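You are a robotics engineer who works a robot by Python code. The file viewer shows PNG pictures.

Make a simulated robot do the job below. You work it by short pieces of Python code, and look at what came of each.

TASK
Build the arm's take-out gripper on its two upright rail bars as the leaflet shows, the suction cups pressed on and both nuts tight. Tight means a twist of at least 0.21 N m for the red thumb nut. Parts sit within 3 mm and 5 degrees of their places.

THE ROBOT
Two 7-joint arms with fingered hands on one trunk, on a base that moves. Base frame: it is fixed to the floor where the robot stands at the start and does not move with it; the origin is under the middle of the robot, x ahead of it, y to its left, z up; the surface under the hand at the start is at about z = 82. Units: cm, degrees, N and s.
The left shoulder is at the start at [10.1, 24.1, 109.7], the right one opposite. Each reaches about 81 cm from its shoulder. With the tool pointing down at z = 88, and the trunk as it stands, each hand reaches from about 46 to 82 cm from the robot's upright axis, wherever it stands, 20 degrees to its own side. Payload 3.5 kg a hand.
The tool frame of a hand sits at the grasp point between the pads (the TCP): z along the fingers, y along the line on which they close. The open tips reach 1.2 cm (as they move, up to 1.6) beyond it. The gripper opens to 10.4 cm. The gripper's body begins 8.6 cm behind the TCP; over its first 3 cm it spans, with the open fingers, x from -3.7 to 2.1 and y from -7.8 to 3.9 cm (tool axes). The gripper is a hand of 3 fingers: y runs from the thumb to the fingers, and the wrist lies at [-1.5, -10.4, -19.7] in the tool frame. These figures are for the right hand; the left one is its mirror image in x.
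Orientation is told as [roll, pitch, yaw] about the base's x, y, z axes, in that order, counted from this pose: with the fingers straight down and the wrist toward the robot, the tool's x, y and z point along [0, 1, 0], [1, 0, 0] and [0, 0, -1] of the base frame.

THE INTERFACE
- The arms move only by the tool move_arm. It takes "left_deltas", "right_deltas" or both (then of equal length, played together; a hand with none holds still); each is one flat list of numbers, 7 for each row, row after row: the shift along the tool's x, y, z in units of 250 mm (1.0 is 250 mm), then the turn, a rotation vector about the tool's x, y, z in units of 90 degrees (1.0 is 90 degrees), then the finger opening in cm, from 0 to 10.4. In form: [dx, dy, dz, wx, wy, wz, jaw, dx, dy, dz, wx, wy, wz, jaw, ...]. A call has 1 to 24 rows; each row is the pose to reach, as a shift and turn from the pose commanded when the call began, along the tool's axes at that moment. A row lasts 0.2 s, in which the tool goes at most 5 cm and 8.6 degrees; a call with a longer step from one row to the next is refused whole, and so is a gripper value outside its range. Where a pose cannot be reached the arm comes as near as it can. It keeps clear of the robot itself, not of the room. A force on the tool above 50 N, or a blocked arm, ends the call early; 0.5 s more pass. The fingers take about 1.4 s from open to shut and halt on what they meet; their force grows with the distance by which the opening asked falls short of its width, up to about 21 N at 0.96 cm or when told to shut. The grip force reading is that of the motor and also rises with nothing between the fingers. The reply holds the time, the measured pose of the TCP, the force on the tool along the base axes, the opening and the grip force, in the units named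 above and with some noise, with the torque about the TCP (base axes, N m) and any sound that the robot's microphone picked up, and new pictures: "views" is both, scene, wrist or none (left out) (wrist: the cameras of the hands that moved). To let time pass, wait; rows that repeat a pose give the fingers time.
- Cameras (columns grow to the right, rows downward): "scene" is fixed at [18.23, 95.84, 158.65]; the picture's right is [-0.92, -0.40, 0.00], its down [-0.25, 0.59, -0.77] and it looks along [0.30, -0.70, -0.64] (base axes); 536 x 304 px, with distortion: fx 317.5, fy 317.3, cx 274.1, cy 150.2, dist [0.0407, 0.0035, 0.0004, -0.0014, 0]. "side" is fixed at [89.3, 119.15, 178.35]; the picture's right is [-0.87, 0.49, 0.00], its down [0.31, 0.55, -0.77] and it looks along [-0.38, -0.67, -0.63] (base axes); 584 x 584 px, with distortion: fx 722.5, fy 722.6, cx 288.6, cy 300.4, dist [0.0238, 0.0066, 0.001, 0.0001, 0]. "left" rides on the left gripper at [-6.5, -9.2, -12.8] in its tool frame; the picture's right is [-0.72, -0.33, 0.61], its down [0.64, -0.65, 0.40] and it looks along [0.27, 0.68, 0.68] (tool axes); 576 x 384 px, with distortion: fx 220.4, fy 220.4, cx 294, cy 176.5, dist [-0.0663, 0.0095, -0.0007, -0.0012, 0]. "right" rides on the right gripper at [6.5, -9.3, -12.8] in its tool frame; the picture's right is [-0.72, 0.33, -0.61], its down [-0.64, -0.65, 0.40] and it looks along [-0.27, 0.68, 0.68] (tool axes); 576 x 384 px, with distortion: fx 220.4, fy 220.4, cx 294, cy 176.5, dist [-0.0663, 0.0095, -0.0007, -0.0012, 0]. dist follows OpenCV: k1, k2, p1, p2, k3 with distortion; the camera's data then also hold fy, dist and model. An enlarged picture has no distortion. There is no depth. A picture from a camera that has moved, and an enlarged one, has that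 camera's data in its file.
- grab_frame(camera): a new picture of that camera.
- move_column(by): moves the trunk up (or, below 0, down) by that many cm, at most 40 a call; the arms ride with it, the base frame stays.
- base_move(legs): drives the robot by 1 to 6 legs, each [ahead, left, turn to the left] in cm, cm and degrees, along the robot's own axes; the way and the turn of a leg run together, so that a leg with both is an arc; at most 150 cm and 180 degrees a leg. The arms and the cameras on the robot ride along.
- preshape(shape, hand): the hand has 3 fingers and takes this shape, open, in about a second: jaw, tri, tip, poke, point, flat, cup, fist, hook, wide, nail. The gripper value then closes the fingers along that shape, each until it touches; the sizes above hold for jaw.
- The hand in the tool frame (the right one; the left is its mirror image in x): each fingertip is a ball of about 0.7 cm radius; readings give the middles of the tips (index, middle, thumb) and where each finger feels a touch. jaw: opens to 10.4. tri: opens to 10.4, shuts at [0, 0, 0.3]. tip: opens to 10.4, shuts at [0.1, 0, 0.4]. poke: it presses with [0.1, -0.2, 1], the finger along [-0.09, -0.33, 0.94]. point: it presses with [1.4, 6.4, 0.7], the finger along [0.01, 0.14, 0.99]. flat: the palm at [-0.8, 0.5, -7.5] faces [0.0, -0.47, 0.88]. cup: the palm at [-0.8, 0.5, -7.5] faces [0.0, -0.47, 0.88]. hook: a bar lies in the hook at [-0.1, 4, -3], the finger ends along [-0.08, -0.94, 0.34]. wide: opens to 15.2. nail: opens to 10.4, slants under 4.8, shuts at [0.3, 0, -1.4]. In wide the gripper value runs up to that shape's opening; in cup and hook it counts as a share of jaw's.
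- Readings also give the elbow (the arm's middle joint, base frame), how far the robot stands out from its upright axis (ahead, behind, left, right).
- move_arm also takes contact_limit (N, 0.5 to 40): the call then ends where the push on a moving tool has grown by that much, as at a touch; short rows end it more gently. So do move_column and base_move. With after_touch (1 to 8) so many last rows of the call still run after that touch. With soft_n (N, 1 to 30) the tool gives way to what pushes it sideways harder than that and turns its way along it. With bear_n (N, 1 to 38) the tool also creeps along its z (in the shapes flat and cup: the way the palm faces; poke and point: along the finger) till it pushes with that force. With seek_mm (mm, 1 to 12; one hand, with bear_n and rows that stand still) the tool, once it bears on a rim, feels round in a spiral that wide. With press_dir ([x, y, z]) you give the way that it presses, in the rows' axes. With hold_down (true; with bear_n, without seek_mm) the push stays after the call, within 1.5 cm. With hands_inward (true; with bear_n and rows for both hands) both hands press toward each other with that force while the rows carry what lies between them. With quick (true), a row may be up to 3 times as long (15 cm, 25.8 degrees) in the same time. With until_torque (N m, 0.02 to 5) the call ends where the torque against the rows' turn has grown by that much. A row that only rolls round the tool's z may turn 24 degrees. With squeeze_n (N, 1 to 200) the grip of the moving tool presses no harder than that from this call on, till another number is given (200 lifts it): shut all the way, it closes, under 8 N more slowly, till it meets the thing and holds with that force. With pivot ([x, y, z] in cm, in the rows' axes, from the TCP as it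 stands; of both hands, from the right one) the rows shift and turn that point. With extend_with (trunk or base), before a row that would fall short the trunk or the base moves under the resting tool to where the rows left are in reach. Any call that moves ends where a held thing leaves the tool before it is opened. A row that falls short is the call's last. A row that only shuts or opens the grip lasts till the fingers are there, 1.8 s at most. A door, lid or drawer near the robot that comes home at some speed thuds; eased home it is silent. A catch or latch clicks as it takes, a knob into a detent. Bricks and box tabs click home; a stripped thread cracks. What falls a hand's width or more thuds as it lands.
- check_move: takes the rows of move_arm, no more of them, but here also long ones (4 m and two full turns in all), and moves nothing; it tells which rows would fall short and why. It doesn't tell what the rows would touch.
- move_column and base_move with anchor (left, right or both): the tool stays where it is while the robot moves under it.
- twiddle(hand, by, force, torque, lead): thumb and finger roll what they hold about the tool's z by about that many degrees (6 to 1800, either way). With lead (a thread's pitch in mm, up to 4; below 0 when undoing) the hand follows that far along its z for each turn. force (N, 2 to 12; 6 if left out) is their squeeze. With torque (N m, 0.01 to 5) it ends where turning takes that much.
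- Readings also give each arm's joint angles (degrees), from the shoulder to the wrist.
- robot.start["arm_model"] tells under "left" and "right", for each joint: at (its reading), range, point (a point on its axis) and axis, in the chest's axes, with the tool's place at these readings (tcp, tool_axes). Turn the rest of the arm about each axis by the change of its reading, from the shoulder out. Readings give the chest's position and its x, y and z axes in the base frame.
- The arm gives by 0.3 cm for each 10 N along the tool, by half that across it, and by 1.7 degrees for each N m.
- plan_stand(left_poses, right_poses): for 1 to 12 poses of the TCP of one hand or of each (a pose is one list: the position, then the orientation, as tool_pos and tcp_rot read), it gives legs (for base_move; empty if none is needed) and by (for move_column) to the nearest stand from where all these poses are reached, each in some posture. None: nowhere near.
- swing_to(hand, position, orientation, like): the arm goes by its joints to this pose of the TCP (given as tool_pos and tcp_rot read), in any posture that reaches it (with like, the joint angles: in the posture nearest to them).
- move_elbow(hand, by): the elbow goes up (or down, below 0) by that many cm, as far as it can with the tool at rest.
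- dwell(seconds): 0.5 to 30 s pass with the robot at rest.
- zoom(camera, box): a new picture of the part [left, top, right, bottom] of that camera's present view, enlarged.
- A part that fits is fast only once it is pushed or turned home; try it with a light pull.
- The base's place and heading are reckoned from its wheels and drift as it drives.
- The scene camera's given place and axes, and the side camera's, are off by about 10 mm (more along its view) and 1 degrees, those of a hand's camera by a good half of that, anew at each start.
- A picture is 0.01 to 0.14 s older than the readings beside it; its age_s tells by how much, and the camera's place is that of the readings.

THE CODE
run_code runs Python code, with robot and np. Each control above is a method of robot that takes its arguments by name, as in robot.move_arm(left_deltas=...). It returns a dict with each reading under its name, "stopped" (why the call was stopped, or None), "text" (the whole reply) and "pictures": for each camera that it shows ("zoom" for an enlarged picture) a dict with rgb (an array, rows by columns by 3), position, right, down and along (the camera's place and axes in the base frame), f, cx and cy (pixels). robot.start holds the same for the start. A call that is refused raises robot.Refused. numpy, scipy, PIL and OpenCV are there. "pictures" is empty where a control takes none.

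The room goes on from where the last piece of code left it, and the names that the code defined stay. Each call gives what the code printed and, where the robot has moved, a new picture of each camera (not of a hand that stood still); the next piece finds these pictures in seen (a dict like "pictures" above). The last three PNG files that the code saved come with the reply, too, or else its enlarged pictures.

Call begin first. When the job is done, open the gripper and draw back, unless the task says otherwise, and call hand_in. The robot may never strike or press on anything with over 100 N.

Request:
begin()

```text
The code runs in /workdir/runs/start0.
clock: 0.0
left_tool_pos: [32.83, 34.11, 125.97]
left_tcp_rot: [-0.1, 0.0, 0.0]
left_contact_force: [0.3, -0.6, 0.0]
left_moment: [0.02, 0.02, 0.0]
left_grip_width: 10.37
left_gripper_force: 0.1
left_shape: jaw
left_fingertips: [[-0.7, 5.83, 0.33], [1.14, 5.89, 0.37], [-0.06, -5.85, 0.22]]
left_joint angles: [35.5, 123.7, 34.8, 105.4, 126.0, -95.8, 32.0]
left_elbow: [5.26, 48.02, 127.5]
right_tool_pos: [40.36, 7.07, 124.98]
right_tcp_rot: [0.0, 0.1, 0.0]
right_contact_force: [0.0, 1.1, -0.2]
right_moment: [-0.02, 0.0, 0.0]
right_grip_width: 10.36
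right_gripper_force: 0.1
right_shape: jaw
right_fingertips: [[0.61, 5.82, 0.16], [-1.15, 5.86, 0.45], [-0.04, -5.95, 0.13]]
right_joint angles: [148.6, -3.9, -69.0, 73.7, -87.2, 111.9, -100.3]
right_elbow: [29.94, -19.35, 131.68]
trunk travel left (down, up): [-19.6, 55.8]
robot x, y, heading: [-0.21, 0.08, -0.2]
stands out: [48.0, 24.0, 55.9, 29.7]
chest position: [8.21, -0.03, 110.24]
chest axes: [[0.9741, 0.0, -0.2259], [0.0, 1.0, 0.0], [0.2259, 0.0, 0.9741]]
at 0 s; pictures: scene, right, left, side
```

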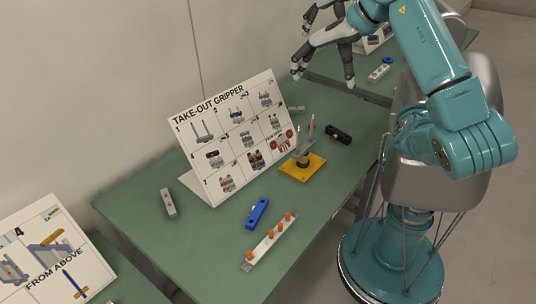

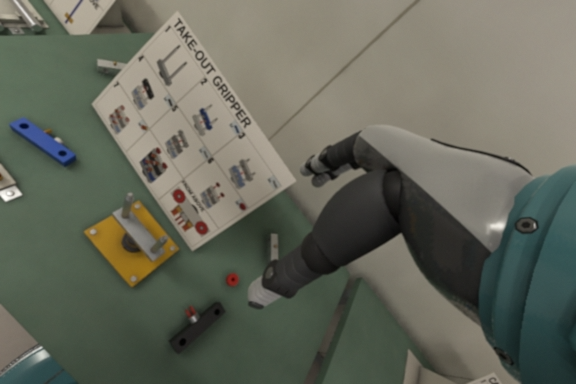

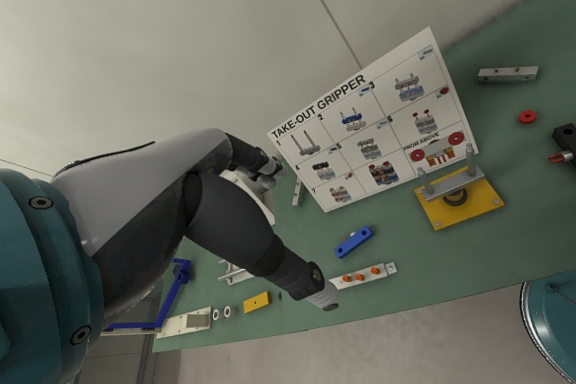

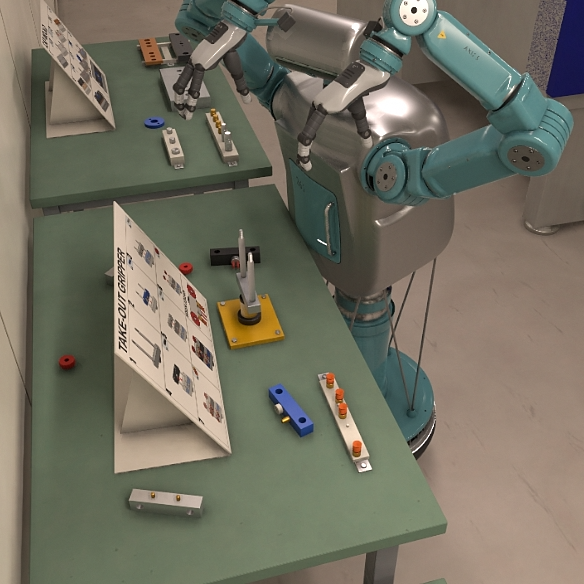

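```python
print(robot.start.keys())
for k,v in robot.start['pictures'].items():
    print(k,{a:b for a,b in v.items() if a!='rgb'}, v['rgb'].shape)
print(robot.start['arm_model'])
from PIL import Image
def save(p,name):
    Image.fromarray(p['rgb'].astype(np.uint8)).save(name)
r=robot.zoom(camera='scene',box=[160,60,310,210]); print(r['text']); save(r['pictures']['zoom'],'a.png')
r=robot.zoom(camera='right',box=[85,5,305,255]); save(r['pictures']['zoom'],'b.png')
r=robot.zoom(camera='left',box=[265,20,485,220]); save(r['pictures']['zoom'],'c.png')
print({a:b for a,b in r['pictures']['zoom'].items() if a!='rgb'}, r['pictures']['zoom']['rgb'].shape)
```

```text
dict_keys(['stopped', 'text', 'clock', 'left_tool_pos', 'left_tcp_rot', 'left_contact_force', 'left_moment', 'left_grip_width', 'left_gripper_force', 'left_shape', 'left_fingertips', 'left_joint angles', 'left_elbow', 'right_tool_pos', 'right_tcp_rot', 'right_contact_force', 'right_moment', 'right_grip_width', 'right_gripper_force', 'right_shape', 'right_fingertips', 'right_joint angles', 'right_elbow', 'trunk travel left (down, up)', 'robot x, y, heading', 'stands out', 'chest position', 'chest axes', 'pictures', 'arm_model'])
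scene {'position': array([ 18.23,  95.84, 158.65]), 'right': array([-0.9178, -0.397 ,  0.    ]), 'down': array([-0.2546,  0.5887, -0.7672]), 'along': array([ 0.3046, -0.7042, -0.6414]), 'f': 317.5, 'cx': 274.1, 'cy': 150.2, 'fy': 317.3, 'dist': array([ 0.0407,  0.0035,  0.0004, -0.0014,  0.    ]), 'model': 'radial', 'age_s': 0.047} (304, 536, 3)
right {'position': array([ 31.02,  13.66, 137.7 ]), 'right': array([ 0.3257, -0.7201,  0.6127]), 'down': array([-0.6531, -0.64  , -0.4048]), 'along': array([ 0.6836, -0.2683, -0.6787]), 'f': 220.4, 'cx': 294.0, 'cy': 176.5, 'fy': 220.4, 'dist': array([-0.0663,  0.0095, -0.0007, -0.0012,  0.    ]), 'model': 'radial', 'age_s': 0.051} (384, 576, 3)
left {'position': array([ 23.58,  27.73, 138.91]), 'right': array([-0.3262, -0.7199, -0.6127]), 'down': array([-0.653 ,  0.6402, -0.4047]), 'along': array([ 0.6836,  0.2681, -0.6789]), 'f': 220.4, 'cx': 294.0, 'cy': 176.5, 'fy': 220.4, 'dist': array([-0.0663,  0.0095, -0.0007, -0.0012,  0.    ]), 'model': 'radial', 'age_s': 0.036} (384, 576, 3)
side {'position': array([ 89.3 , 119.15, 178.35]), 'right': array([-0.8697,  0.4937,  0.    ]), 'down': array([ 0.3121,  0.5499, -0.7747]), 'along': array([-0.3825, -0.6738, -0.6323]), 'f': 722.5, 'cx': 288.6, 'cy': 300.4, 'fy': 722.6, 'dist': array([0.0238, 0.0066, 0.001 , 0.0001, 0.    ]), 'model': 'radial', 'age_s': 0.03} (584, 584, 3)
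{'left': {'at': [35.48, 123.74, 34.78, 105.42, 126.02, -95.76, 31.97], 'range': [[-66.0, 170.0], [-23.0, 147.0], [-147.0, 147.0], [2.0, 144.0], [-164.0, 164.0], [-115.0, 115.0], [-172.0, 172.0]], 'point': [[2.0, 17.35, 0.0], [2.0, 24.05, 0.0], [-0.92, 31.58, 4.09], [-6.59, 48.22, 16.12], [-3.04, 45.59, 24.37], [5.76, 35.62, 37.84], [9.98, 35.63, 34.31]], 'axis': [[0.0, -1.0, 0.0], [0.8143, 0.0, 0.5804], [0.3224, -0.8316, -0.4523], [0.861, 0.4562, -0.2251], [-0.465, 0.5265, -0.7117], [-0.3397, -0.8485, -0.4058], [-0.7668, -0.0001, 0.6419]], 'slides': [False, False, False, False, False, False, False], 'tcp': [20.4, 34.12, 20.99], 'tool_axes': [[-0.0003, 1.0, -0.0002], [0.9741, 0.0003, 0.226], [0.226, -0.0001, -0.9741]]}, 'right': {'at': [148.56, -3.9, -68.98, 73.7, -87.18, 111.88, -100.29], 'range': [[-66.0, 170.0], [-23.0, 147.0], [-147.0, 147.0], [2.0, 144.0], [-164.0, 164.0], [-115.0, 115.0], [-172.0, 172.0]], 'point': [[2.0, -17.35, 0.0], [2.0, -24.05, 0.0], [6.71, -23.44, 7.7], [16.72, -19.33, 26.05], [16.83, -11.76, 31.56], [13.44, 5.53, 38.5], [17.65, 5.53, 34.96]], 'axis': [[0.0, -1.0, 0.0], [0.8532, 0.0, -0.5216], [0.5204, 0.068, 0.8512], [-0.7837, -0.3578, 0.5077], [-0.1794, 0.913, 0.3665], [-0.6325, 0.1783, -0.7537], [0.766, 0.0003, -0.6428]], 'slides': [False, False, False, False, False, False, False], 'tcp': [28.05, 7.04, 21.63], 'tool_axes': [[-0.0005, 1.0, -0.0001], [0.9744, 0.0005, 0.2249], [0.2249, 0.0, -0.9744]]}}
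2.05 times; it has an f, cx and cy of its own
{'position': array([ 23.58,  27.73, 138.91]), 'right': array([-0.3262, -0.7199, -0.6127]), 'down': array([-0.653 ,  0.6402, -0.4047]), 'along': array([ 0.6836,  0.2681, -0.6789]), 'f': 392.6, 'cx': 129.5, 'cy': 301.8, 'age_s': 0.036} (384, 576, 3)
at 0 s; pictures: a.png, b.png, c.png
```

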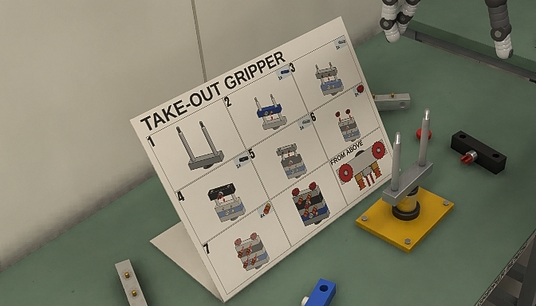

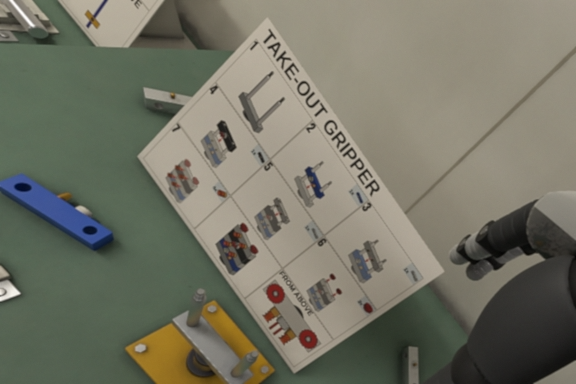

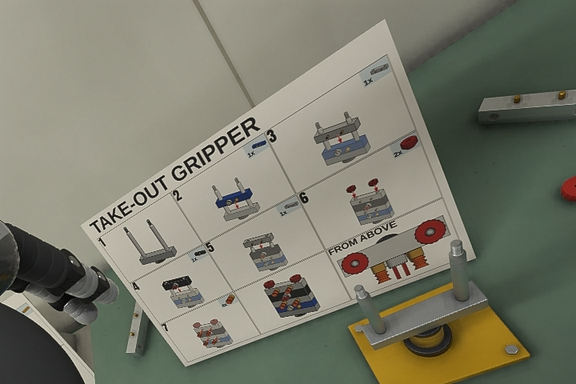

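```python
import cv2
def zoom(cam,box,name=None):
    r=robot.zoom(camera=cam,box=[float(b) for b in box]); p=r['pictures']['zoom']
    if name: save(p,name)
    return p
def mosaic(ps,name,cols=2,scale=1):
    ims=[p['rgb'].astype(np.uint8) if isinstance(p,dict) else p for p in ps]
    h=max(i.shape[0] for i in ims); w=max(i.shape[1] for i in ims)
    rows=(len(ims)+cols-1)//cols
    M=np.zeros((rows*h,cols*w,3),np.uint8)
    for k,i in enumerate(ims):
        M[(k//cols)*h:(k//cols)*h+i.shape[0],(k%cols)*w:(k%cols)*w+i.shape[1]]=i
    if scale!=1: M=cv2.resize(M,None,fx=scale,fy=scale,interpolation=cv2.INTER_CUBIC)
    Image.fromarray(M).save(name)
cs=[(305,145),(352,120),(410,88),(323,170),(370,148),(425,120),(340,195),(383,174),(437,150)]
ps=[zoom('left',[c[0]-42,c[1]-28,c[0]+42,c[1]+28]) for c in cs]
mosaic(ps[:4],'a.png'); mosaic(ps[4:8],'b.png'); mosaic(ps[8:],'c.png',1)
```

```text
at 0 s; pictures: a.png, b.png, c.png
```

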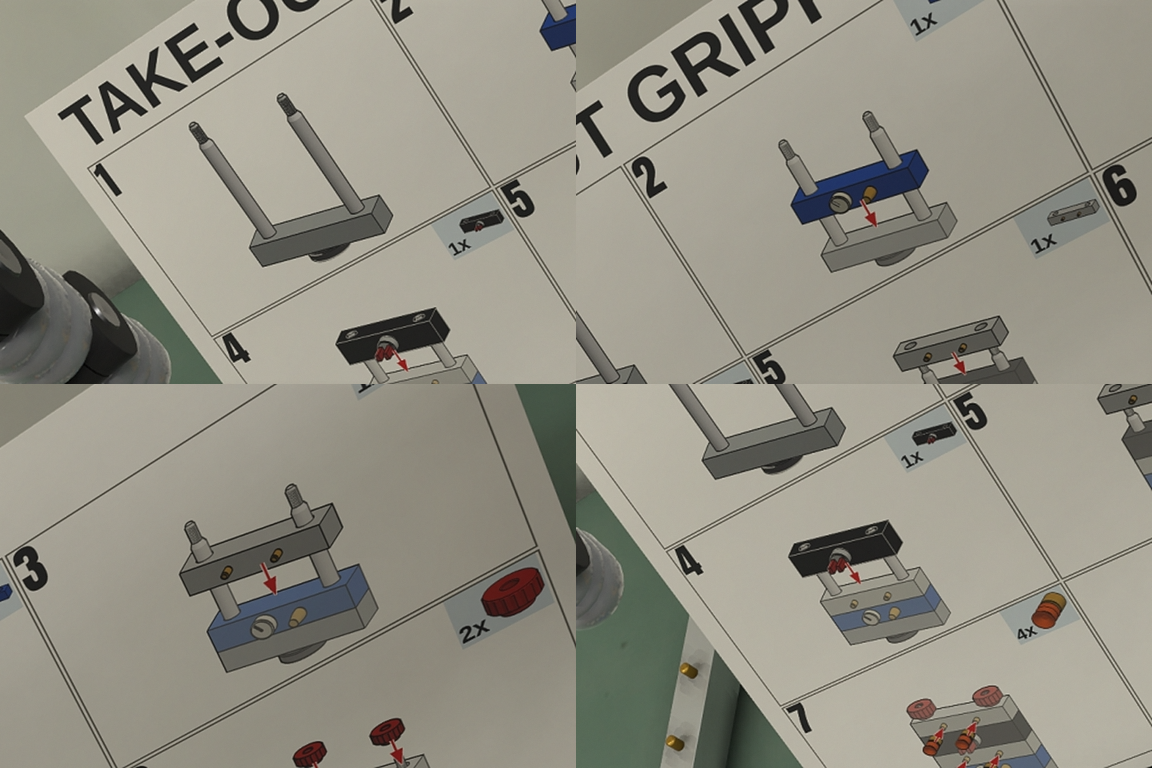

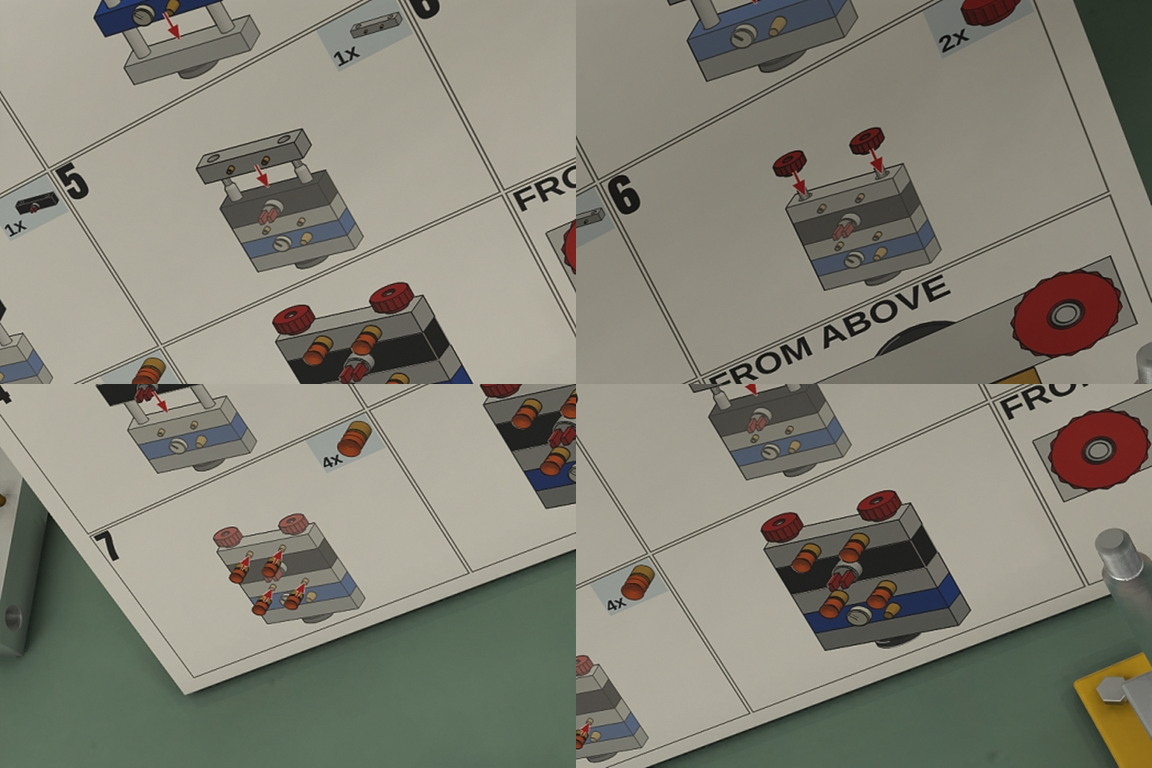

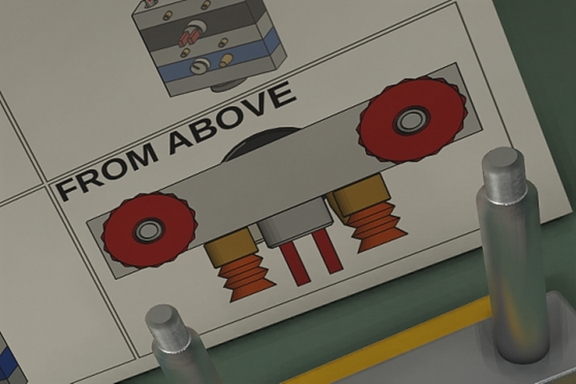

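```python
cs=[(250,280,75),(290,410,45),(345,420,60),(165,500,50),(235,258,40),(185,268,25),(67,360,25),(115,275,25)]
ps=[zoom('side',[c[0]-c[2],c[1]-c[2],c[0]+c[2],c[1]+c[2]]) for c in cs]
mosaic(ps[:4],'a.png'); mosaic(ps[4:8],'b.png')
cs=[(508,74,42),(528,117,25),(545,145,30),(355,242,35),(360,275,45),(298,192,30)]
ps=[zoom('left',[c[0]-c[2],c[1]-c[2]*2/3,c[0]+c[2],c[1]+c[2]*2/3]) for c in cs]
mosaic(ps,'c.png')
```

```text
at 0 s; pictures: a.png, b.png, c.png
```

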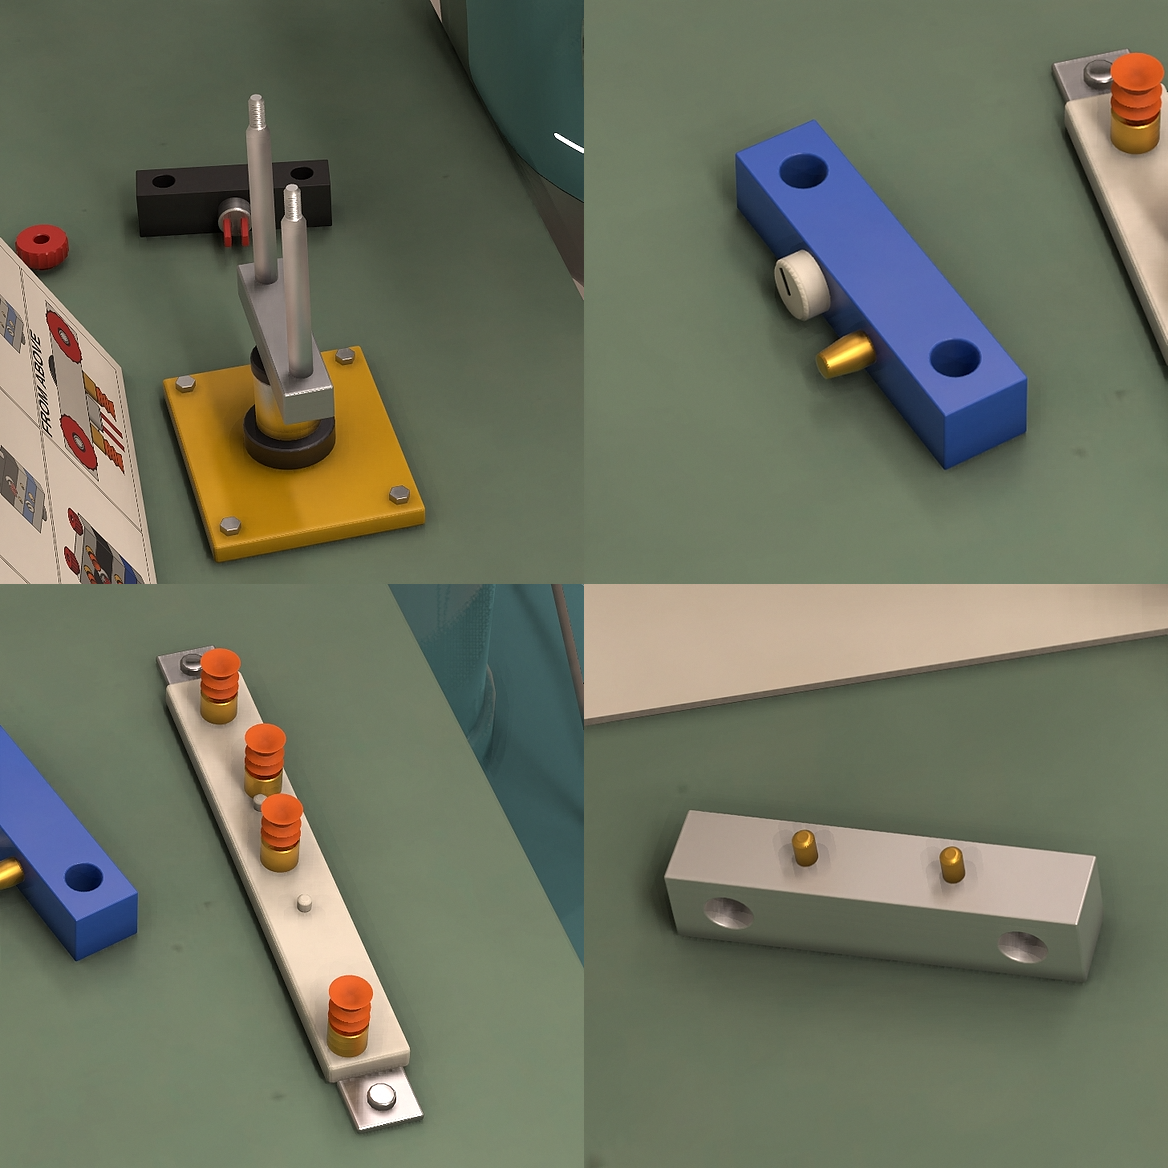

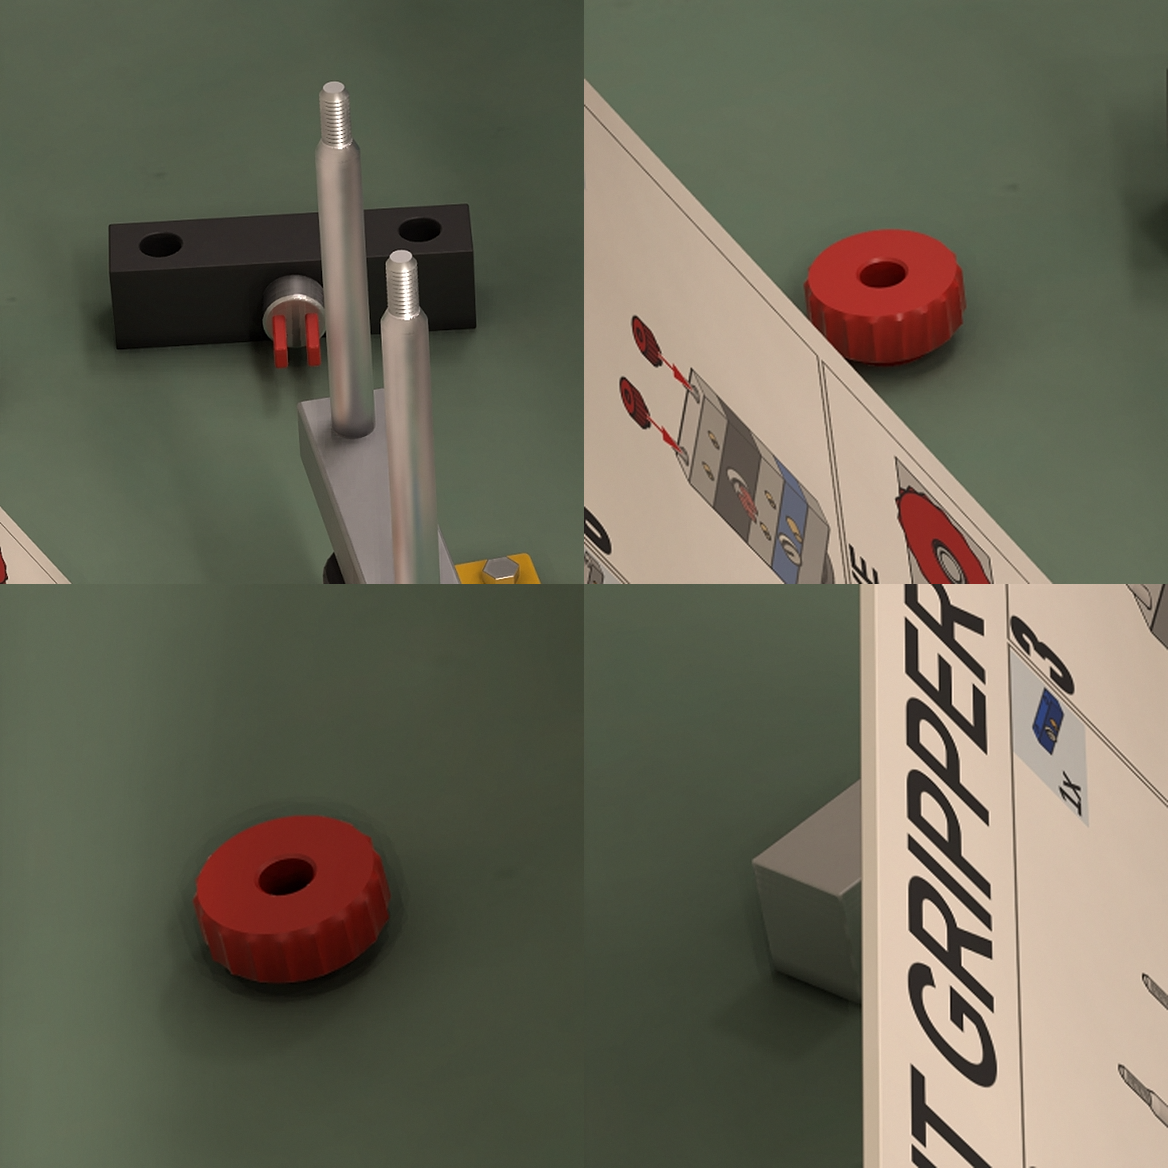

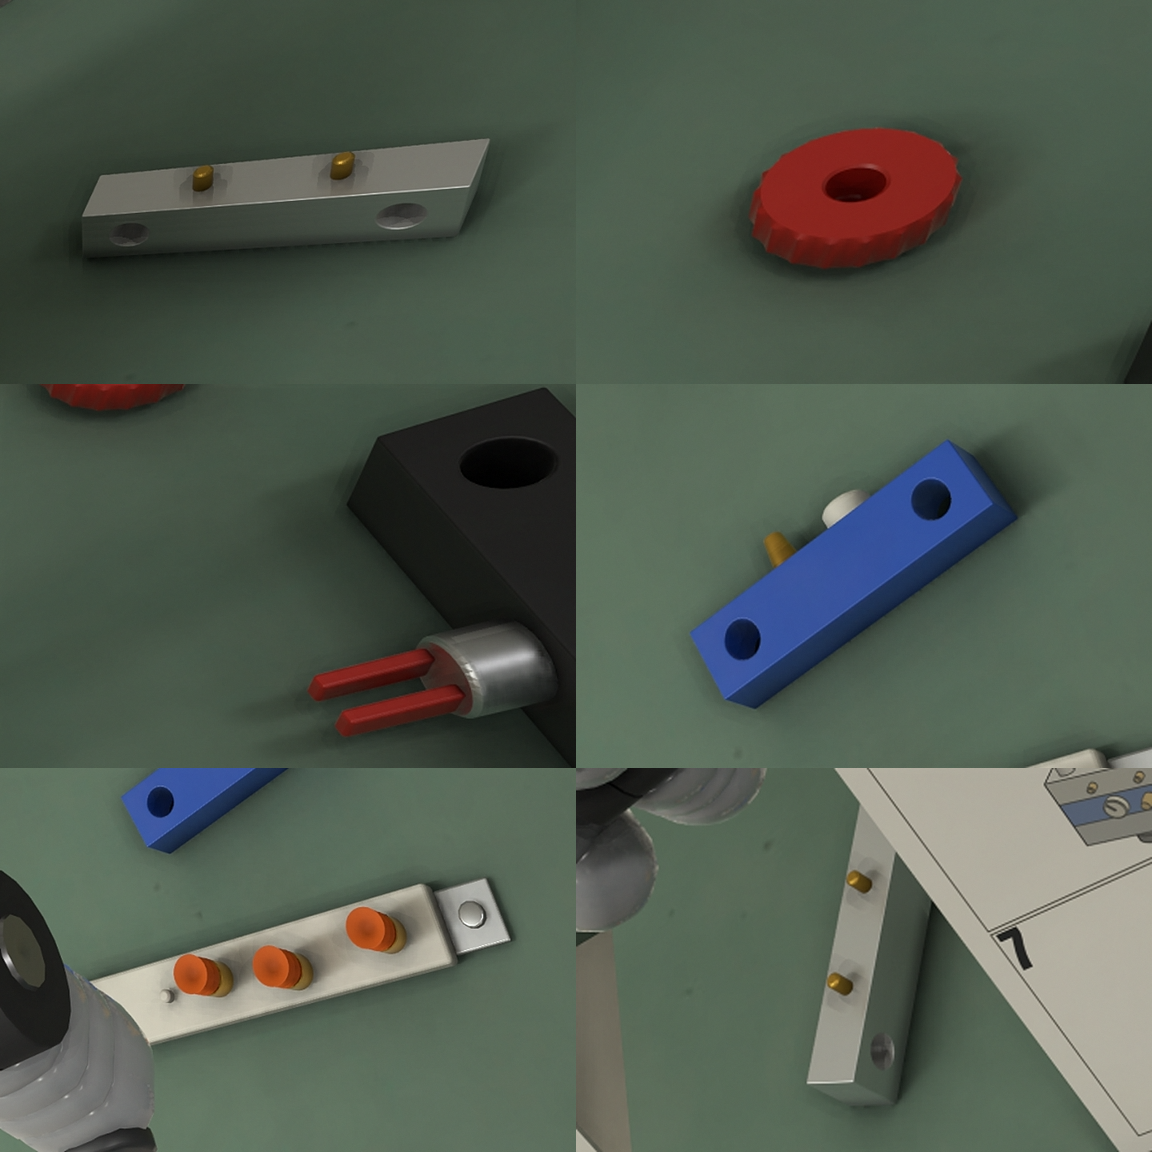

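```python
import time
from scipy.spatial.transform import Rotation as Rot
from scipy.optimize import least_squares
np.set_printoptions(precision=2,suppress=True,linewidth=150)
def ray(p,u,v):
    fy=p.get('fy',p['f'])
    if 'dist' in p and p['dist'] is not None:
        K=np.array([[p['f'],0,p['cx']],[0,fy,p['cy']],[0,0,1.]])
        x,y=cv2.undistortPointsIter(np.array([[[u,v]]],float),K,np.array(p['dist'],float),None,None,(3,50,1e-9))[0,0]
    else:
        x,y=(u-p['cx'])/p['f'],(v-p['cy'])/fy
    d=x*np.array(p['right'])+y*np.array(p['down'])+np.array(p['along'])
    return np.array(p['position'],float),d/np.linalg.norm(d)
def onz(p,u,v,z):
    o,d=ray(p,u,v); return o+d*(z-o[2])/d[2]
def proj(p,X):
    X=np.atleast_2d(np.array(X,float))-np.array(p['position'])
    c=np.stack([X@p['right'],X@p['down'],X@p['along']],1)
    x=c[:,0]/c[:,2]; y=c[:,1]/c[:,2]
    if 'dist' in p and p['dist'] is not None:
        k1,k2,p1,p2,k3=p['dist']; r2=x*x+y*y; k=1+k1*r2+k2*r2*r2+k3*r2**3
        x,y=x*k+2*p1*x*y+p2*(r2+2*x*x), y*k+p1*(r2+2*y*y)+2*p2*x*y
    o=np.stack([p['f']*x+p['cx'],p.get('fy',p['f'])*y+p['cy']],1)
    return o[0] if len(o)==1 else o
def tri(obs):
    A=np.zeros((3,3));b=np.zeros(3);rs=[]
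    for p,u,v in obs:
        o,d=ray(p,u,v);M=np.eye(3)-np.outer(d,d);A+=M;b+=M@o;rs.append((o,M))
    X=np.linalg.solve(A,b)
    return X,np.array([np.linalg.norm(M@(X-o)) for o,M in rs])
P0=robot.start['pictures']
S,SC,L,R_=P0['side'],P0['scene'],P0['left'],P0['right']
print('rodL top',tri([(S,250,252),(L,420,170),(R_,130,194),(SC,299.5,126)]))
print('rodR top',tri([(S,240.6,229.5),(L,468,143),(R_,165,239),(SC,313.5,114)]))
print('nut1',tri([(S,185,267),(L,527.5,116),(R_,232,279.5)]))
for n,(u,v),z in [('nut2',(67,360),83),('blue',(291,407),84),('greyL',(166,498),84),('black',(235,251),84),('cup1',(330,377),85),('cup2',(339,392),85),('cup3',(343,406),85),('cup4',(357,444),85),
  ('leaf bl',(231,453),82),('leaf back',(115,472),82),('tab c1',(446,530),82),('tab c2',(275,184),82),('tab c3',(35,215),82),('plate',(230,349),82),('plate',(286,340),82)]:
    print(n,onz(S,u,v,z))
print('greyR',onz(L,508,71,84),onz(R_,274,247,84))
print('leaf top L',tri([(S,114,351),(L,266,133),(R_,177,11),(SC,167,117)]))
print('leaf top R',tri([(S,113,202),(L,429,27),(R_,295,181),(SC,271,68)]))
print('leaf bot R',tri([(L,479,167),(R_,193,251)]))
print('leaf bot L',tri([(S,231,453),(L,325,213),(R_,92,104),(SC,213,208)]))
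```

```text
rodL top (array([ 42.23,  21.12, 101.96]), array([0.67, 0.42, 0.47, 0.74]))
rodR top (array([ 40.32,  13.38, 102.04]), array([0.87, 0.38, 0.45, 0.79]))
nut1 (array([45.69, -5.53, 82.33]), array([0.58, 0.4 , 0.21]))
nut2 [76.86 12.33 83.  ]
blue [46.4  44.44 84.  ]
greyL [72.49 51.2  84.  ]
black [34.04 -2.67 84.  ]
cup1 [37.13 42.41 85.  ]
cup2 [37.72 46.33 85.  ]
cup3 [38.91 49.47 85.  ]
cup4 [41.46 57.62 85.  ]
leaf bl [59.33 46.83 82.  ]
leaf back [77.45 40.95 82.  ]
tab c1 [37.41 76.01 82.  ]
tab c2 [ 10.25 -27.34  82.  ]
tab c3 [ 68.82 -43.2   82.  ]
plate [48.33 23.86 82.  ]
plate [37.57 26.98 82.  ]
greyR [ 56.99 -12.65  84.  ] [ 58.54 -11.72  84.  ]
leaf top L (array([ 73.94,  41.02, 108.43]), array([0.86, 0.44, 0.47, 1.21]))
leaf top R (array([ 60.37,   1.58, 108.19]), array([1.01, 0.38, 0.38, 1.3 ]))
leaf bot R (array([50.76,  3.24, 63.96]), array([0.69, 0.69]))
leaf bot L (array([59.79, 46.02, 82.46]), array([1.04, 0.39, 0.54, 1.01]))
at 0 s; pictures: none, as the robot has not moved
```

```python
AM=robot.start['arm_model']
R0=np.array([[0,1,0],[1,0,0],[0,0,-1.]]).T
def rpy2R(r): return Rot.from_euler('xyz',r,degrees=True).as_matrix()@R0
def R2rpy(R): return Rot.from_matrix(R@R0.T).as_euler('xyz',degrees=True)
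def rv(v): return Rot.from_rotvec(np.radians(np.array(v,float))).as_matrix()
def Rz(a): return rv([0,0,a])
def fk(h,q,ch=None):
    m=AM[h]; R=np.eye(3); t=np.zeros(3); pts=[];axs=[]
    for i in range(7):
        a=np.array(m['axis'][i]);a=a/np.linalg.norm(a); p=np.array(m['point'][i])
        pts.append(R@p+t);axs.append(R@a)
        th=np.radians(q[i]-m['at'][i]);K=np.array([[0,-a[2],a[1]],[a[2],0,-a[0]],[-a[1],a[0],0]])
        Ri=np.eye(3)+np.sin(th)*K+(1-np.cos(th))*K@K
        t=R@(p-Ri@p)+t; R=R@Ri
    P=R@np.array(m['tcp'])+t; Rt=R@np.array(m['tool_axes']).T
    pts=np.array(pts);axs=np.array(axs)
    if ch is not None:
        cp,cR=ch; P=cR@P+cp; Rt=cR@Rt; pts=pts@cR.T+cp; axs=axs@cR.T
    return P,Rt,pts,axs
def chest(r): return np.array(r['chest position']),np.array(r['chest axes']).T
st=robot.start
for h in ['left','right']:
    P,Rt,pts,axs=fk(h,st[h+'_joint angles'],chest(st)); print(P,R2rpy(Rt)); print(pts)
    print((pts[4:]-P)@Rt, axs[6]@Rt)
print(onz(S,530,228,0),onz(S,584,240,0),onz(S,375,584,40))
print(robot.plan_stand(left_poses=[[41.3,17.3,103,0,0,-15],[46.4,44.4,83,0,0,-25]],right_poses=[[41.3,17.3,103,0,0,-15],[34,-2.7,83,0,0,60]]))
r=robot.dwell(seconds=0.5); print(r['text'])
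```

```text
[ 32.81  34.11 126.09] [-0.04 -0.03  0.05]
[[ 10.16  17.32 109.79]
 [ 10.16  24.02 109.79]
 [  8.24  31.55 114.43]
 [  5.43  48.2  127.41]
 [ 10.75  45.58 134.66]
 [ 22.35  35.61 145.81]
 [ 25.66  35.62 141.42]]
[[ 11.48 -22.05  -8.58]
 [  1.5  -10.45 -19.72]
 [  1.51  -7.14 -15.33]] [ 0.  -0.6 -0.8]
[ 40.42   7.   124.99] [-0.03  0.    0.  ]
[[ 10.16 -17.38 109.79]
 [ 10.16 -24.08 109.79]
 [ 16.48 -23.47 116.23]
 [ 30.37 -19.36 131.85]
 [ 31.72 -11.79 137.19]
 [ 29.98   5.5  144.71]
 [ 33.29   5.5  140.32]]
[[-18.79  -8.71 -12.19]
 [ -1.5  -10.44 -19.72]
 [ -1.51  -7.14 -15.33]] [-0.   0.6  0.8]
[-136.84  -62.26    0.  ] [-150.29  -43.8     0.  ] [35.4  59.89 40.  ]
{'stopped': None, 'text': 'legs: [[-7.5, 7.5, 0.0]]\nby: 0.0', 'legs': [[-7.5, 7.5, 0.0]], 'by': 0.0, 'pictures': {}}
clock: 0.5
left_tool_pos: [32.84, 34.11, 125.96]
left_tcp_rot: [-0.1, 0.0, 0.0]
left_contact_force: [0.2, -0.3, -0.6]
left_mean force: [-0.01, 0.02, 0.04]
left_moment: [0.04, 0.0, 0.02]
left_grip_width: 10.37
left_gripper_force: 0.1
left_shape: jaw
left_fingertips: [[-0.7, 5.83, 0.33], [1.14, 5.89, 0.37], [-0.06, -5.85, 0.22]]
left_joint angles: [35.5, 123.7, 34.8, 105.4, 126.0, -95.8, 32.0]
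left_elbow: [5.26, 48.02, 127.5]
right_tool_pos: [40.36, 7.07, 124.98]
right_tcp_rot: [0.0, 0.1, 0.0]
right_contact_force: [-0.7, 0.9, 0.6]
right_mean force: [0.01, 0.04, 0.29]
right_moment: [0.02, -0.01, -0.01]
right_grip_width: 10.36
right_gripper_force: 0.0
right_shape: jaw
right_fingertips: [[0.61, 5.82, 0.16], [-1.15, 5.86, 0.45], [-0.04, -5.95, 0.13]]
right_joint angles: [148.6, -3.9, -69.0, 73.7, -87.2, 111.9, -100.3]
right_elbow: [29.94, -19.35, 131.68]
trunk travel left (down, up): [-19.6, 55.8]
robot x, y, heading: [-0.21, 0.08, -0.2]
stands out: [48.0, 24.0, 55.9, 29.7]
chest position: [8.21, -0.03, 110.24]
chest axes: [[0.9741, 0.0, -0.2259], [0.0, 1.0, 0.0], [0.2259, 0.0, 0.9741]]
at 1 s; pictures: scene, side
```

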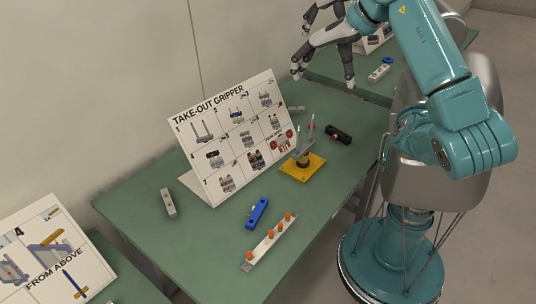

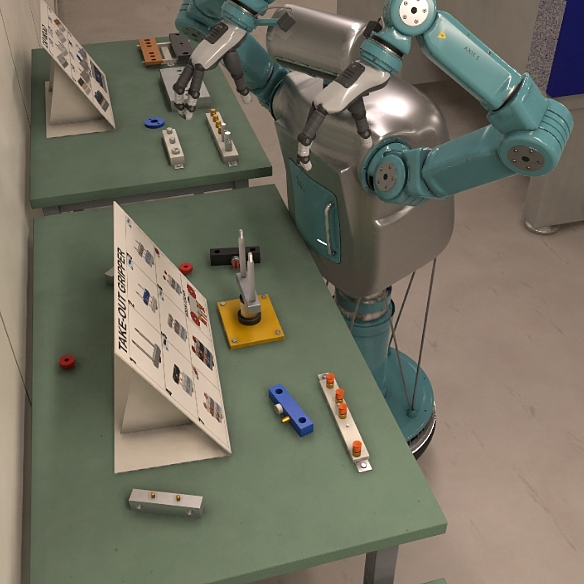

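```python
last=None
def brief(r,hs=('left','right')):
    for h in hs:
        print(h,'pos',r[h+'_tool_pos'],'rot',r[h+'_tcp_rot'],'F',r.get(h+'_mean force',r[h+'_contact_force']),'M',r[h+'_moment'],'w',r[h+'_grip_width'],'gf',r[h+'_gripper_force'],'q',r[h+'_joint angles'])
    if r.get('stopped'): print('STOPPED',r['stopped'])
r=robot.move_column(by=12); print(r['text'])
r=robot.base_move(legs=[[-14,0,0],[4,27,0],[0,0,-15]]); print(r['text']); last=r
```

```text
clock: 2.6
left_tool_pos: [32.7, 34.21, 137.88]
left_tcp_rot: [-0.1, 0.2, -0.1]
left_contact_force: [0.0, -0.3, 0.6]
left_moment: [0.02, -0.01, 0.01]
left_grip_width: 10.37
left_gripper_force: 0.0
left_shape: jaw
left_fingertips: [[-0.7, 5.83, 0.33], [1.14, 5.89, 0.37], [-0.06, -5.85, 0.22]]
left_joint angles: [23.9, 127.7, 31.8, 102.1, 125.9, -89.1, 28.8]
left_elbow: [2.44, 46.94, 141.53]
right_tool_pos: [40.29, 7.04, 136.81]
right_tcp_rot: [-0.1, 0.3, -0.1]
right_contact_force: [0.3, -0.5, 0.5]
right_moment: [0.0, 0.02, 0.02]
right_grip_width: 10.36
right_gripper_force: 0.0
right_shape: jaw
right_fingertips: [[0.61, 5.82, 0.16], [-1.15, 5.86, 0.45], [-0.04, -5.95, 0.13]]
right_joint angles: [141.7, -4.5, -73.9, 67.2, -88.2, 107.5, -106.9]
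right_elbow: [26.71, -19.2, 143.51]
trunk travel left (down, up): [-31.6, 43.8]
robot x, y, heading: [-0.2, 0.08, -0.2]
stands out: [48.0, 24.0, 54.7, 29.7]
chest position: [4.25, -0.08, 122.1]
chest axes: [[0.9933, 0.0, -0.1157], [0.0, 1.0, 0.0], [0.1157, 0.0, 0.9933]]
clock: 6.4
left_tool_pos: [30.55, 50.51, 138.04]
left_tcp_rot: [0.0, 0.0, -15.1]
left_contact_force: [-0.3, 0.1, -0.3]
left_moment: [0.0, 0.02, -0.01]
left_grip_width: 10.37
left_gripper_force: 0.1
left_shape: jaw
left_fingertips: [[-0.7, 5.83, 0.33], [1.14, 5.89, 0.37], [-0.06, -5.85, 0.22]]
left_joint angles: [23.8, 127.8, 31.9, 101.9, 125.9, -89.1, 28.7]
left_elbow: [4.63, 70.55, 141.41]
right_tool_pos: [30.62, 22.29, 136.92]
right_tcp_rot: [-0.1, 0.2, -15.2]
right_contact_force: [0.3, 0.2, -0.1]
right_moment: [-0.01, 0.0, 0.0]
right_grip_width: 10.37
right_gripper_force: 0.1
right_shape: jaw
right_fingertips: [[0.61, 5.82, 0.16], [-1.15, 5.86, 0.45], [-0.04, -5.95, 0.13]]
right_joint angles: [141.8, -4.4, -73.8, 67.2, -88.2, 107.5, -106.9]
right_elbow: [10.79, 0.54, 143.53]
trunk travel left (down, up): [-31.6, 43.9]
robot x, y, heading: [-10.35, 26.1, -15.1]
stands out: [47.9, 24.0, 54.7, 29.7]
chest position: [-6.13, 24.99, 122.2]
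chest axes: [[0.9589, -0.2592, -0.1151], [0.2609, 0.9654, -0.0003], [0.1112, -0.0298, 0.9934]]
at 6 s; pictures: scene, right, left, side
```

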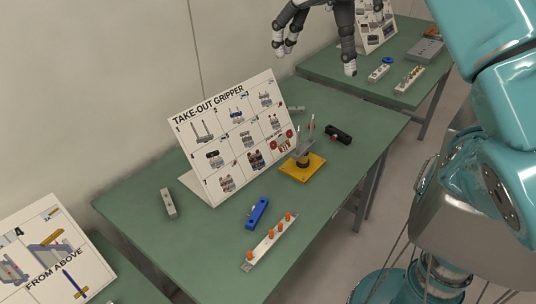

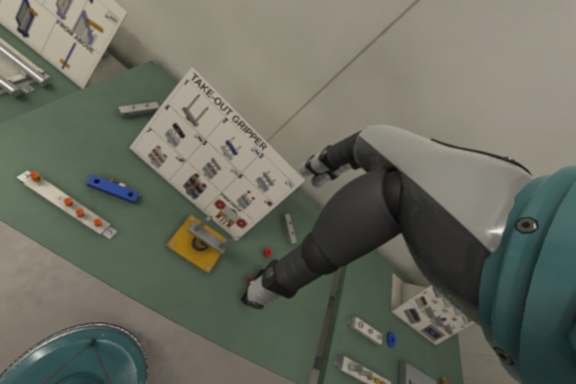

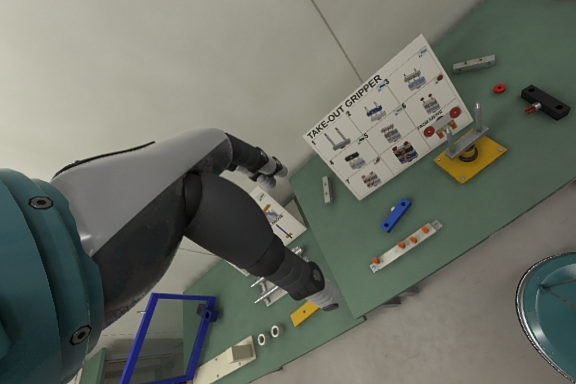

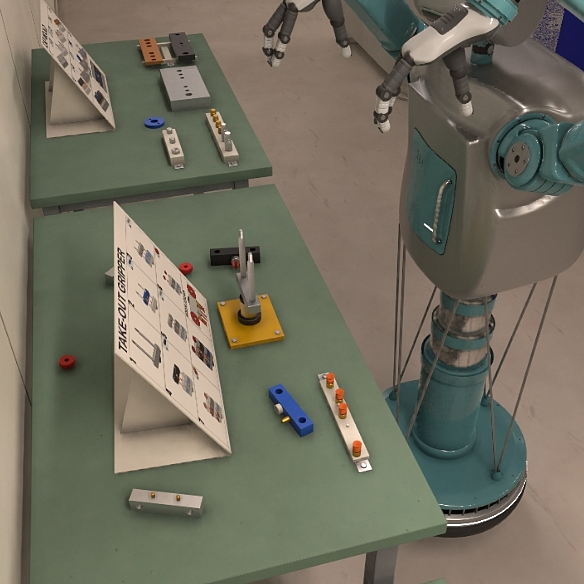

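```python
def upd(r):
    global last
    if 'left_tool_pos' in r: last=r
    return r
def pose(h,r=None):
    r=r or last
    return np.array(r[h+'_tool_pos'],float),rpy2R(r[h+'_tcp_rot'])
JAW={'left':10.4,'right':10.4}
def mkrows(P0_,R0_,wps,jaw0,step=2.5,astep=6.0):
    rows=[];Pa,Ra,ja=P0_,R0_,jaw0
    for (Pb,Rb,jb) in wps:
        w=Rot.from_matrix(Ra.T@Rb).as_rotvec()
        n=int(max(1,np.ceil(np.linalg.norm(Pb-Pa)/step-1e-6),np.ceil(np.degrees(np.linalg.norm(w))/astep-1e-6)))
        for i in range(1,n+1):
            s=i/n; rows.append((Pa+(Pb-Pa)*s,Ra@Rot.from_rotvec(w*s).as_matrix(),jb))
        Pa,Ra,ja=Pb,Rb,jb
    return rows
def enc(Pc,Rc,rows):
    out=[]
    for P,R,j in rows:
        out+=list(Rc.T@(P-Pc)/25.)+list(np.degrees(Rot.from_matrix(Rc.T@R).as_rotvec())/90.)+[j]
    return [float(x) for x in out]
def goto(h,P=None,R=None,jaw=None,step=2.5,astep=6.0,check=True,via=(),hold=0,**kw):
    Pc,Rc=pose(h)
    P=Pc if P is None else np.array(P,float); R=Rc if R is None else R
    if jaw is not None: JAW[h]=jaw
    j=JAW[h]
    rows=mkrows(Pc,Rc,[(np.array(a,float),b,j) for a,b in via]+[(P,R,j)],j,step,astep)
    rows+=[rows[-1]]*hold
    while rows:
        part,rows=rows[:24],rows[24:]
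        d=enc(Pc,Rc,part)
        if check:
            c=robot.check_move(**{h+'_deltas':d})
            if 'short' in c['text'] and 'no row' not in c['text'].lower() and 'none' not in c['text'].lower():
                print('CHECK:',c['text']); raise RuntimeError('would fall short')
        r=upd(robot.move_arm(**{h+'_deltas':d},**kw))
        if r['stopped']: print('STOPPED:',r['stopped']); break
        Pc,Rc=part[-1][0],part[-1][1]
    return r
def ik(h,P,R,q0,ch=None,w=0.02):
    ch=ch or chest(last); rg=np.array(AM[h]['range']); q0=np.clip(np.array(q0,float),rg[:,0]+1,rg[:,1]-1)
    def f(q):
        p,r,_,_=fk(h,q,ch)
        return np.r_[p-P,np.degrees(Rot.from_matrix(r@R.T).as_rotvec())*0.5,w*0.05*(q-q0)]
    s=least_squares(f,q0,bounds=(rg[:,0],rg[:,1]),max_nfev=60)
    return s.x,np.linalg.norm(s.fun[:6])
def margin(h,q):
    rg=np.array(AM[h]['range']); return np.minimum(q-rg[:,0],rg[:,1]-q).min()
def ikall(h,P,R,ch=None,n=14,seed=0):
    rng=np.random.default_rng(seed); rg=np.array(AM[h]['range']); out=[]
    for i in range(n):
        q0=rg.mean(1)+(rng.random(7)-.5)*(rg[:,1]-rg[:,0])*0.7
        if i==0: q0=np.array([30,30,0,70,0,0,0.])
        q,e=ik(h,np.array(P,float),R,q0,ch)
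        if e<0.1: out.append((margin(h,q),q,fk(h,q,ch or chest(last))[2][3]))
    out.sort(key=lambda x:-x[0]); return out
def show(h,P,rpy,k=3,ch=None):
    R=rpy if isinstance(rpy,np.ndarray) and rpy.shape==(3,3) else rpy2R(rpy)
    o=ikall(h,P,R,ch); print(h,np.array(P),R2rpy(R),len(o))
    for m,q,e in o[:k]: print('   m%.0f'%m,q.round(0),'elbow',e.round(0))
print(robot.check_move(left_deltas=[0,0,0.2,0,0,0,10.4]))
print(robot.check_move(left_deltas=[0,3,0.2,0,0,0,10.4]))
t=time.time()
for h in ['left','right']:
    for y in [-105,-60,-15,30,75]: show(h,[41.3,17.3,100],[0,0,y],2)
print(time.time()-t)
```

```text
{'stopped': None, 'text': 'every row is in reach\nleft fingertips at the last pose, as now bent (base frame): [[35.9, 48.3, 132.7], [36.4, 49.9, 132.6], [24.8, 51.9, 132.9]]', 'every row is in reach': '', 'left fingertips at the last pose, as now bent (base frame)': [[35.9, 48.3, 132.7], [36.4, 49.9, 132.6], [24.8, 51.9, 132.9]], 'pictures': {}}
{'stopped': None, 'text': 'left hand would fall short: row 1 (row 1: joint 2 at its end (1 is at the shoulder); short by 48.7 cm and 0.0 degrees; no clear posture reaches the last pose from here; it does with the base 45.0 cm ahead and 0.0 to the left and the trunk moved by 15.0; with extend_with the robot looks for a place from which the rows are in reach)\nleft fingertips at the last pose, as now bent (base frame): [[108.3, 28.7, 132.6], [108.8, 30.4, 132.5], [97.2, 32.4, 132.7]]', 'left hand would fall short': 'row 1 (row 1: joint 2 at its end (1 is at the shoulder); short by 48.7 cm and 0.0 degrees; no clear posture reaches the last pose from here; it does with the base 45.0 cm ahead and 0.0 to the left and the trunk moved by 15.0; with extend_with the robot looks for a place from which the rows are in reach)', 'left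 fingertips at the last pose, as now bent (base frame)': [[108.3, 28.7, 132.6], [108.8, 30.4, 132.5], [97.2, 32.4, 132.7]], 'pictures': {}}
left [ 41.3  17.3 100. ] [   0.    0. -105.] 6
   m37 [ 95.  28. -92.  80. -66.  59. 135.] elbow [ 32.  52. 121.]
   m33 [ 73.  22. -55.  80. -93.  81. 139.] elbow [ 31.  49. 112.]
left [ 41.3  17.3 100. ] [  0.   0. -60.] 11
   m41 [ 72.  29. -62. 102.  59. -74.  20.] elbow [ 30.  53. 112.]
   m35 [ 66.  25. -53. 102.  54. -80.  16.] elbow [ 29.  52. 109.]
left [ 41.3  17.3 100. ] [  0.   0. -15.] 6
   m36 [ 111.   21. -111.  106. -120.   70.  -85.] elbow [ 32.  48. 128.]
   m27 [  89.   24.  -85.  106. -133.   88.  -99.] elbow [ 32.  49. 118.]
left [ 41.3  17.3 100. ] [ 0.  0. 30.] 3
   m20 [ 109.    6. -110.   90. -106.   95.  -52.] elbow [ 31.  40. 128.]
   m9 [  98.    8.  -95.   90. -119.  106.  -57.] elbow [ 32.  41. 122.]
left [ 41.3  17.3 100. ] [ 0.  0. 75.] 8
   m5 [ 104.   -7. -109.   59.  -90.  110.  -28.] elbow [ 29.  34. 125.]
   m0 [ 100.   -6. -101.   59.   82. -115.  152.] elbow [ 29.  34. 123.]
right [ 41.3  17.3 100. ] [   0.    0. -105.] 0
right [ 41.3  17.3 100. ] [  0.   0. -60.] 3
   m11 [ 100.  -12.  -99.   67. -115.  103.  -58.] elbow [ 20.   2. 123.]
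   m9 [ 108.  -14. -110.   67. -101.   94.  -55.] elbow [ 19.   3. 127.]
right [ 41.3  17.3 100. ] [  0.   0. -15.] 6
   m28 [  95.    5.  -93.   91. -128.   85.  -92.] elbow [ 19.  -7. 121.]
   m25 [ 110.    2. -110.   91. -115.   71.  -83.] elbow [ 18.  -5. 128.]
right [ 41.3  17.3 100. ] [ 0.  0. 30.] 9
   m35 [ 107.   14. -108.   92. -105.   44. -137.] elbow [ 17. -11. 127.]
   m35 [ 73.  12. -64.  92.  51. -76.  24.] elbow [ 16. -10. 111.]
right [ 41.3  17.3 100. ] [ 0.  0. 75.] 6
   m33 [ 106.   10. -111.   70.  -47.   47.  132.] elbow [ 18.  -9. 126.]
   m26 [  71.    3.  -49.   70. -107.   84.  142.] elbow [ 17.  -6. 111.]
16.053693532943726
at 6 s; pictures: scene, side
```

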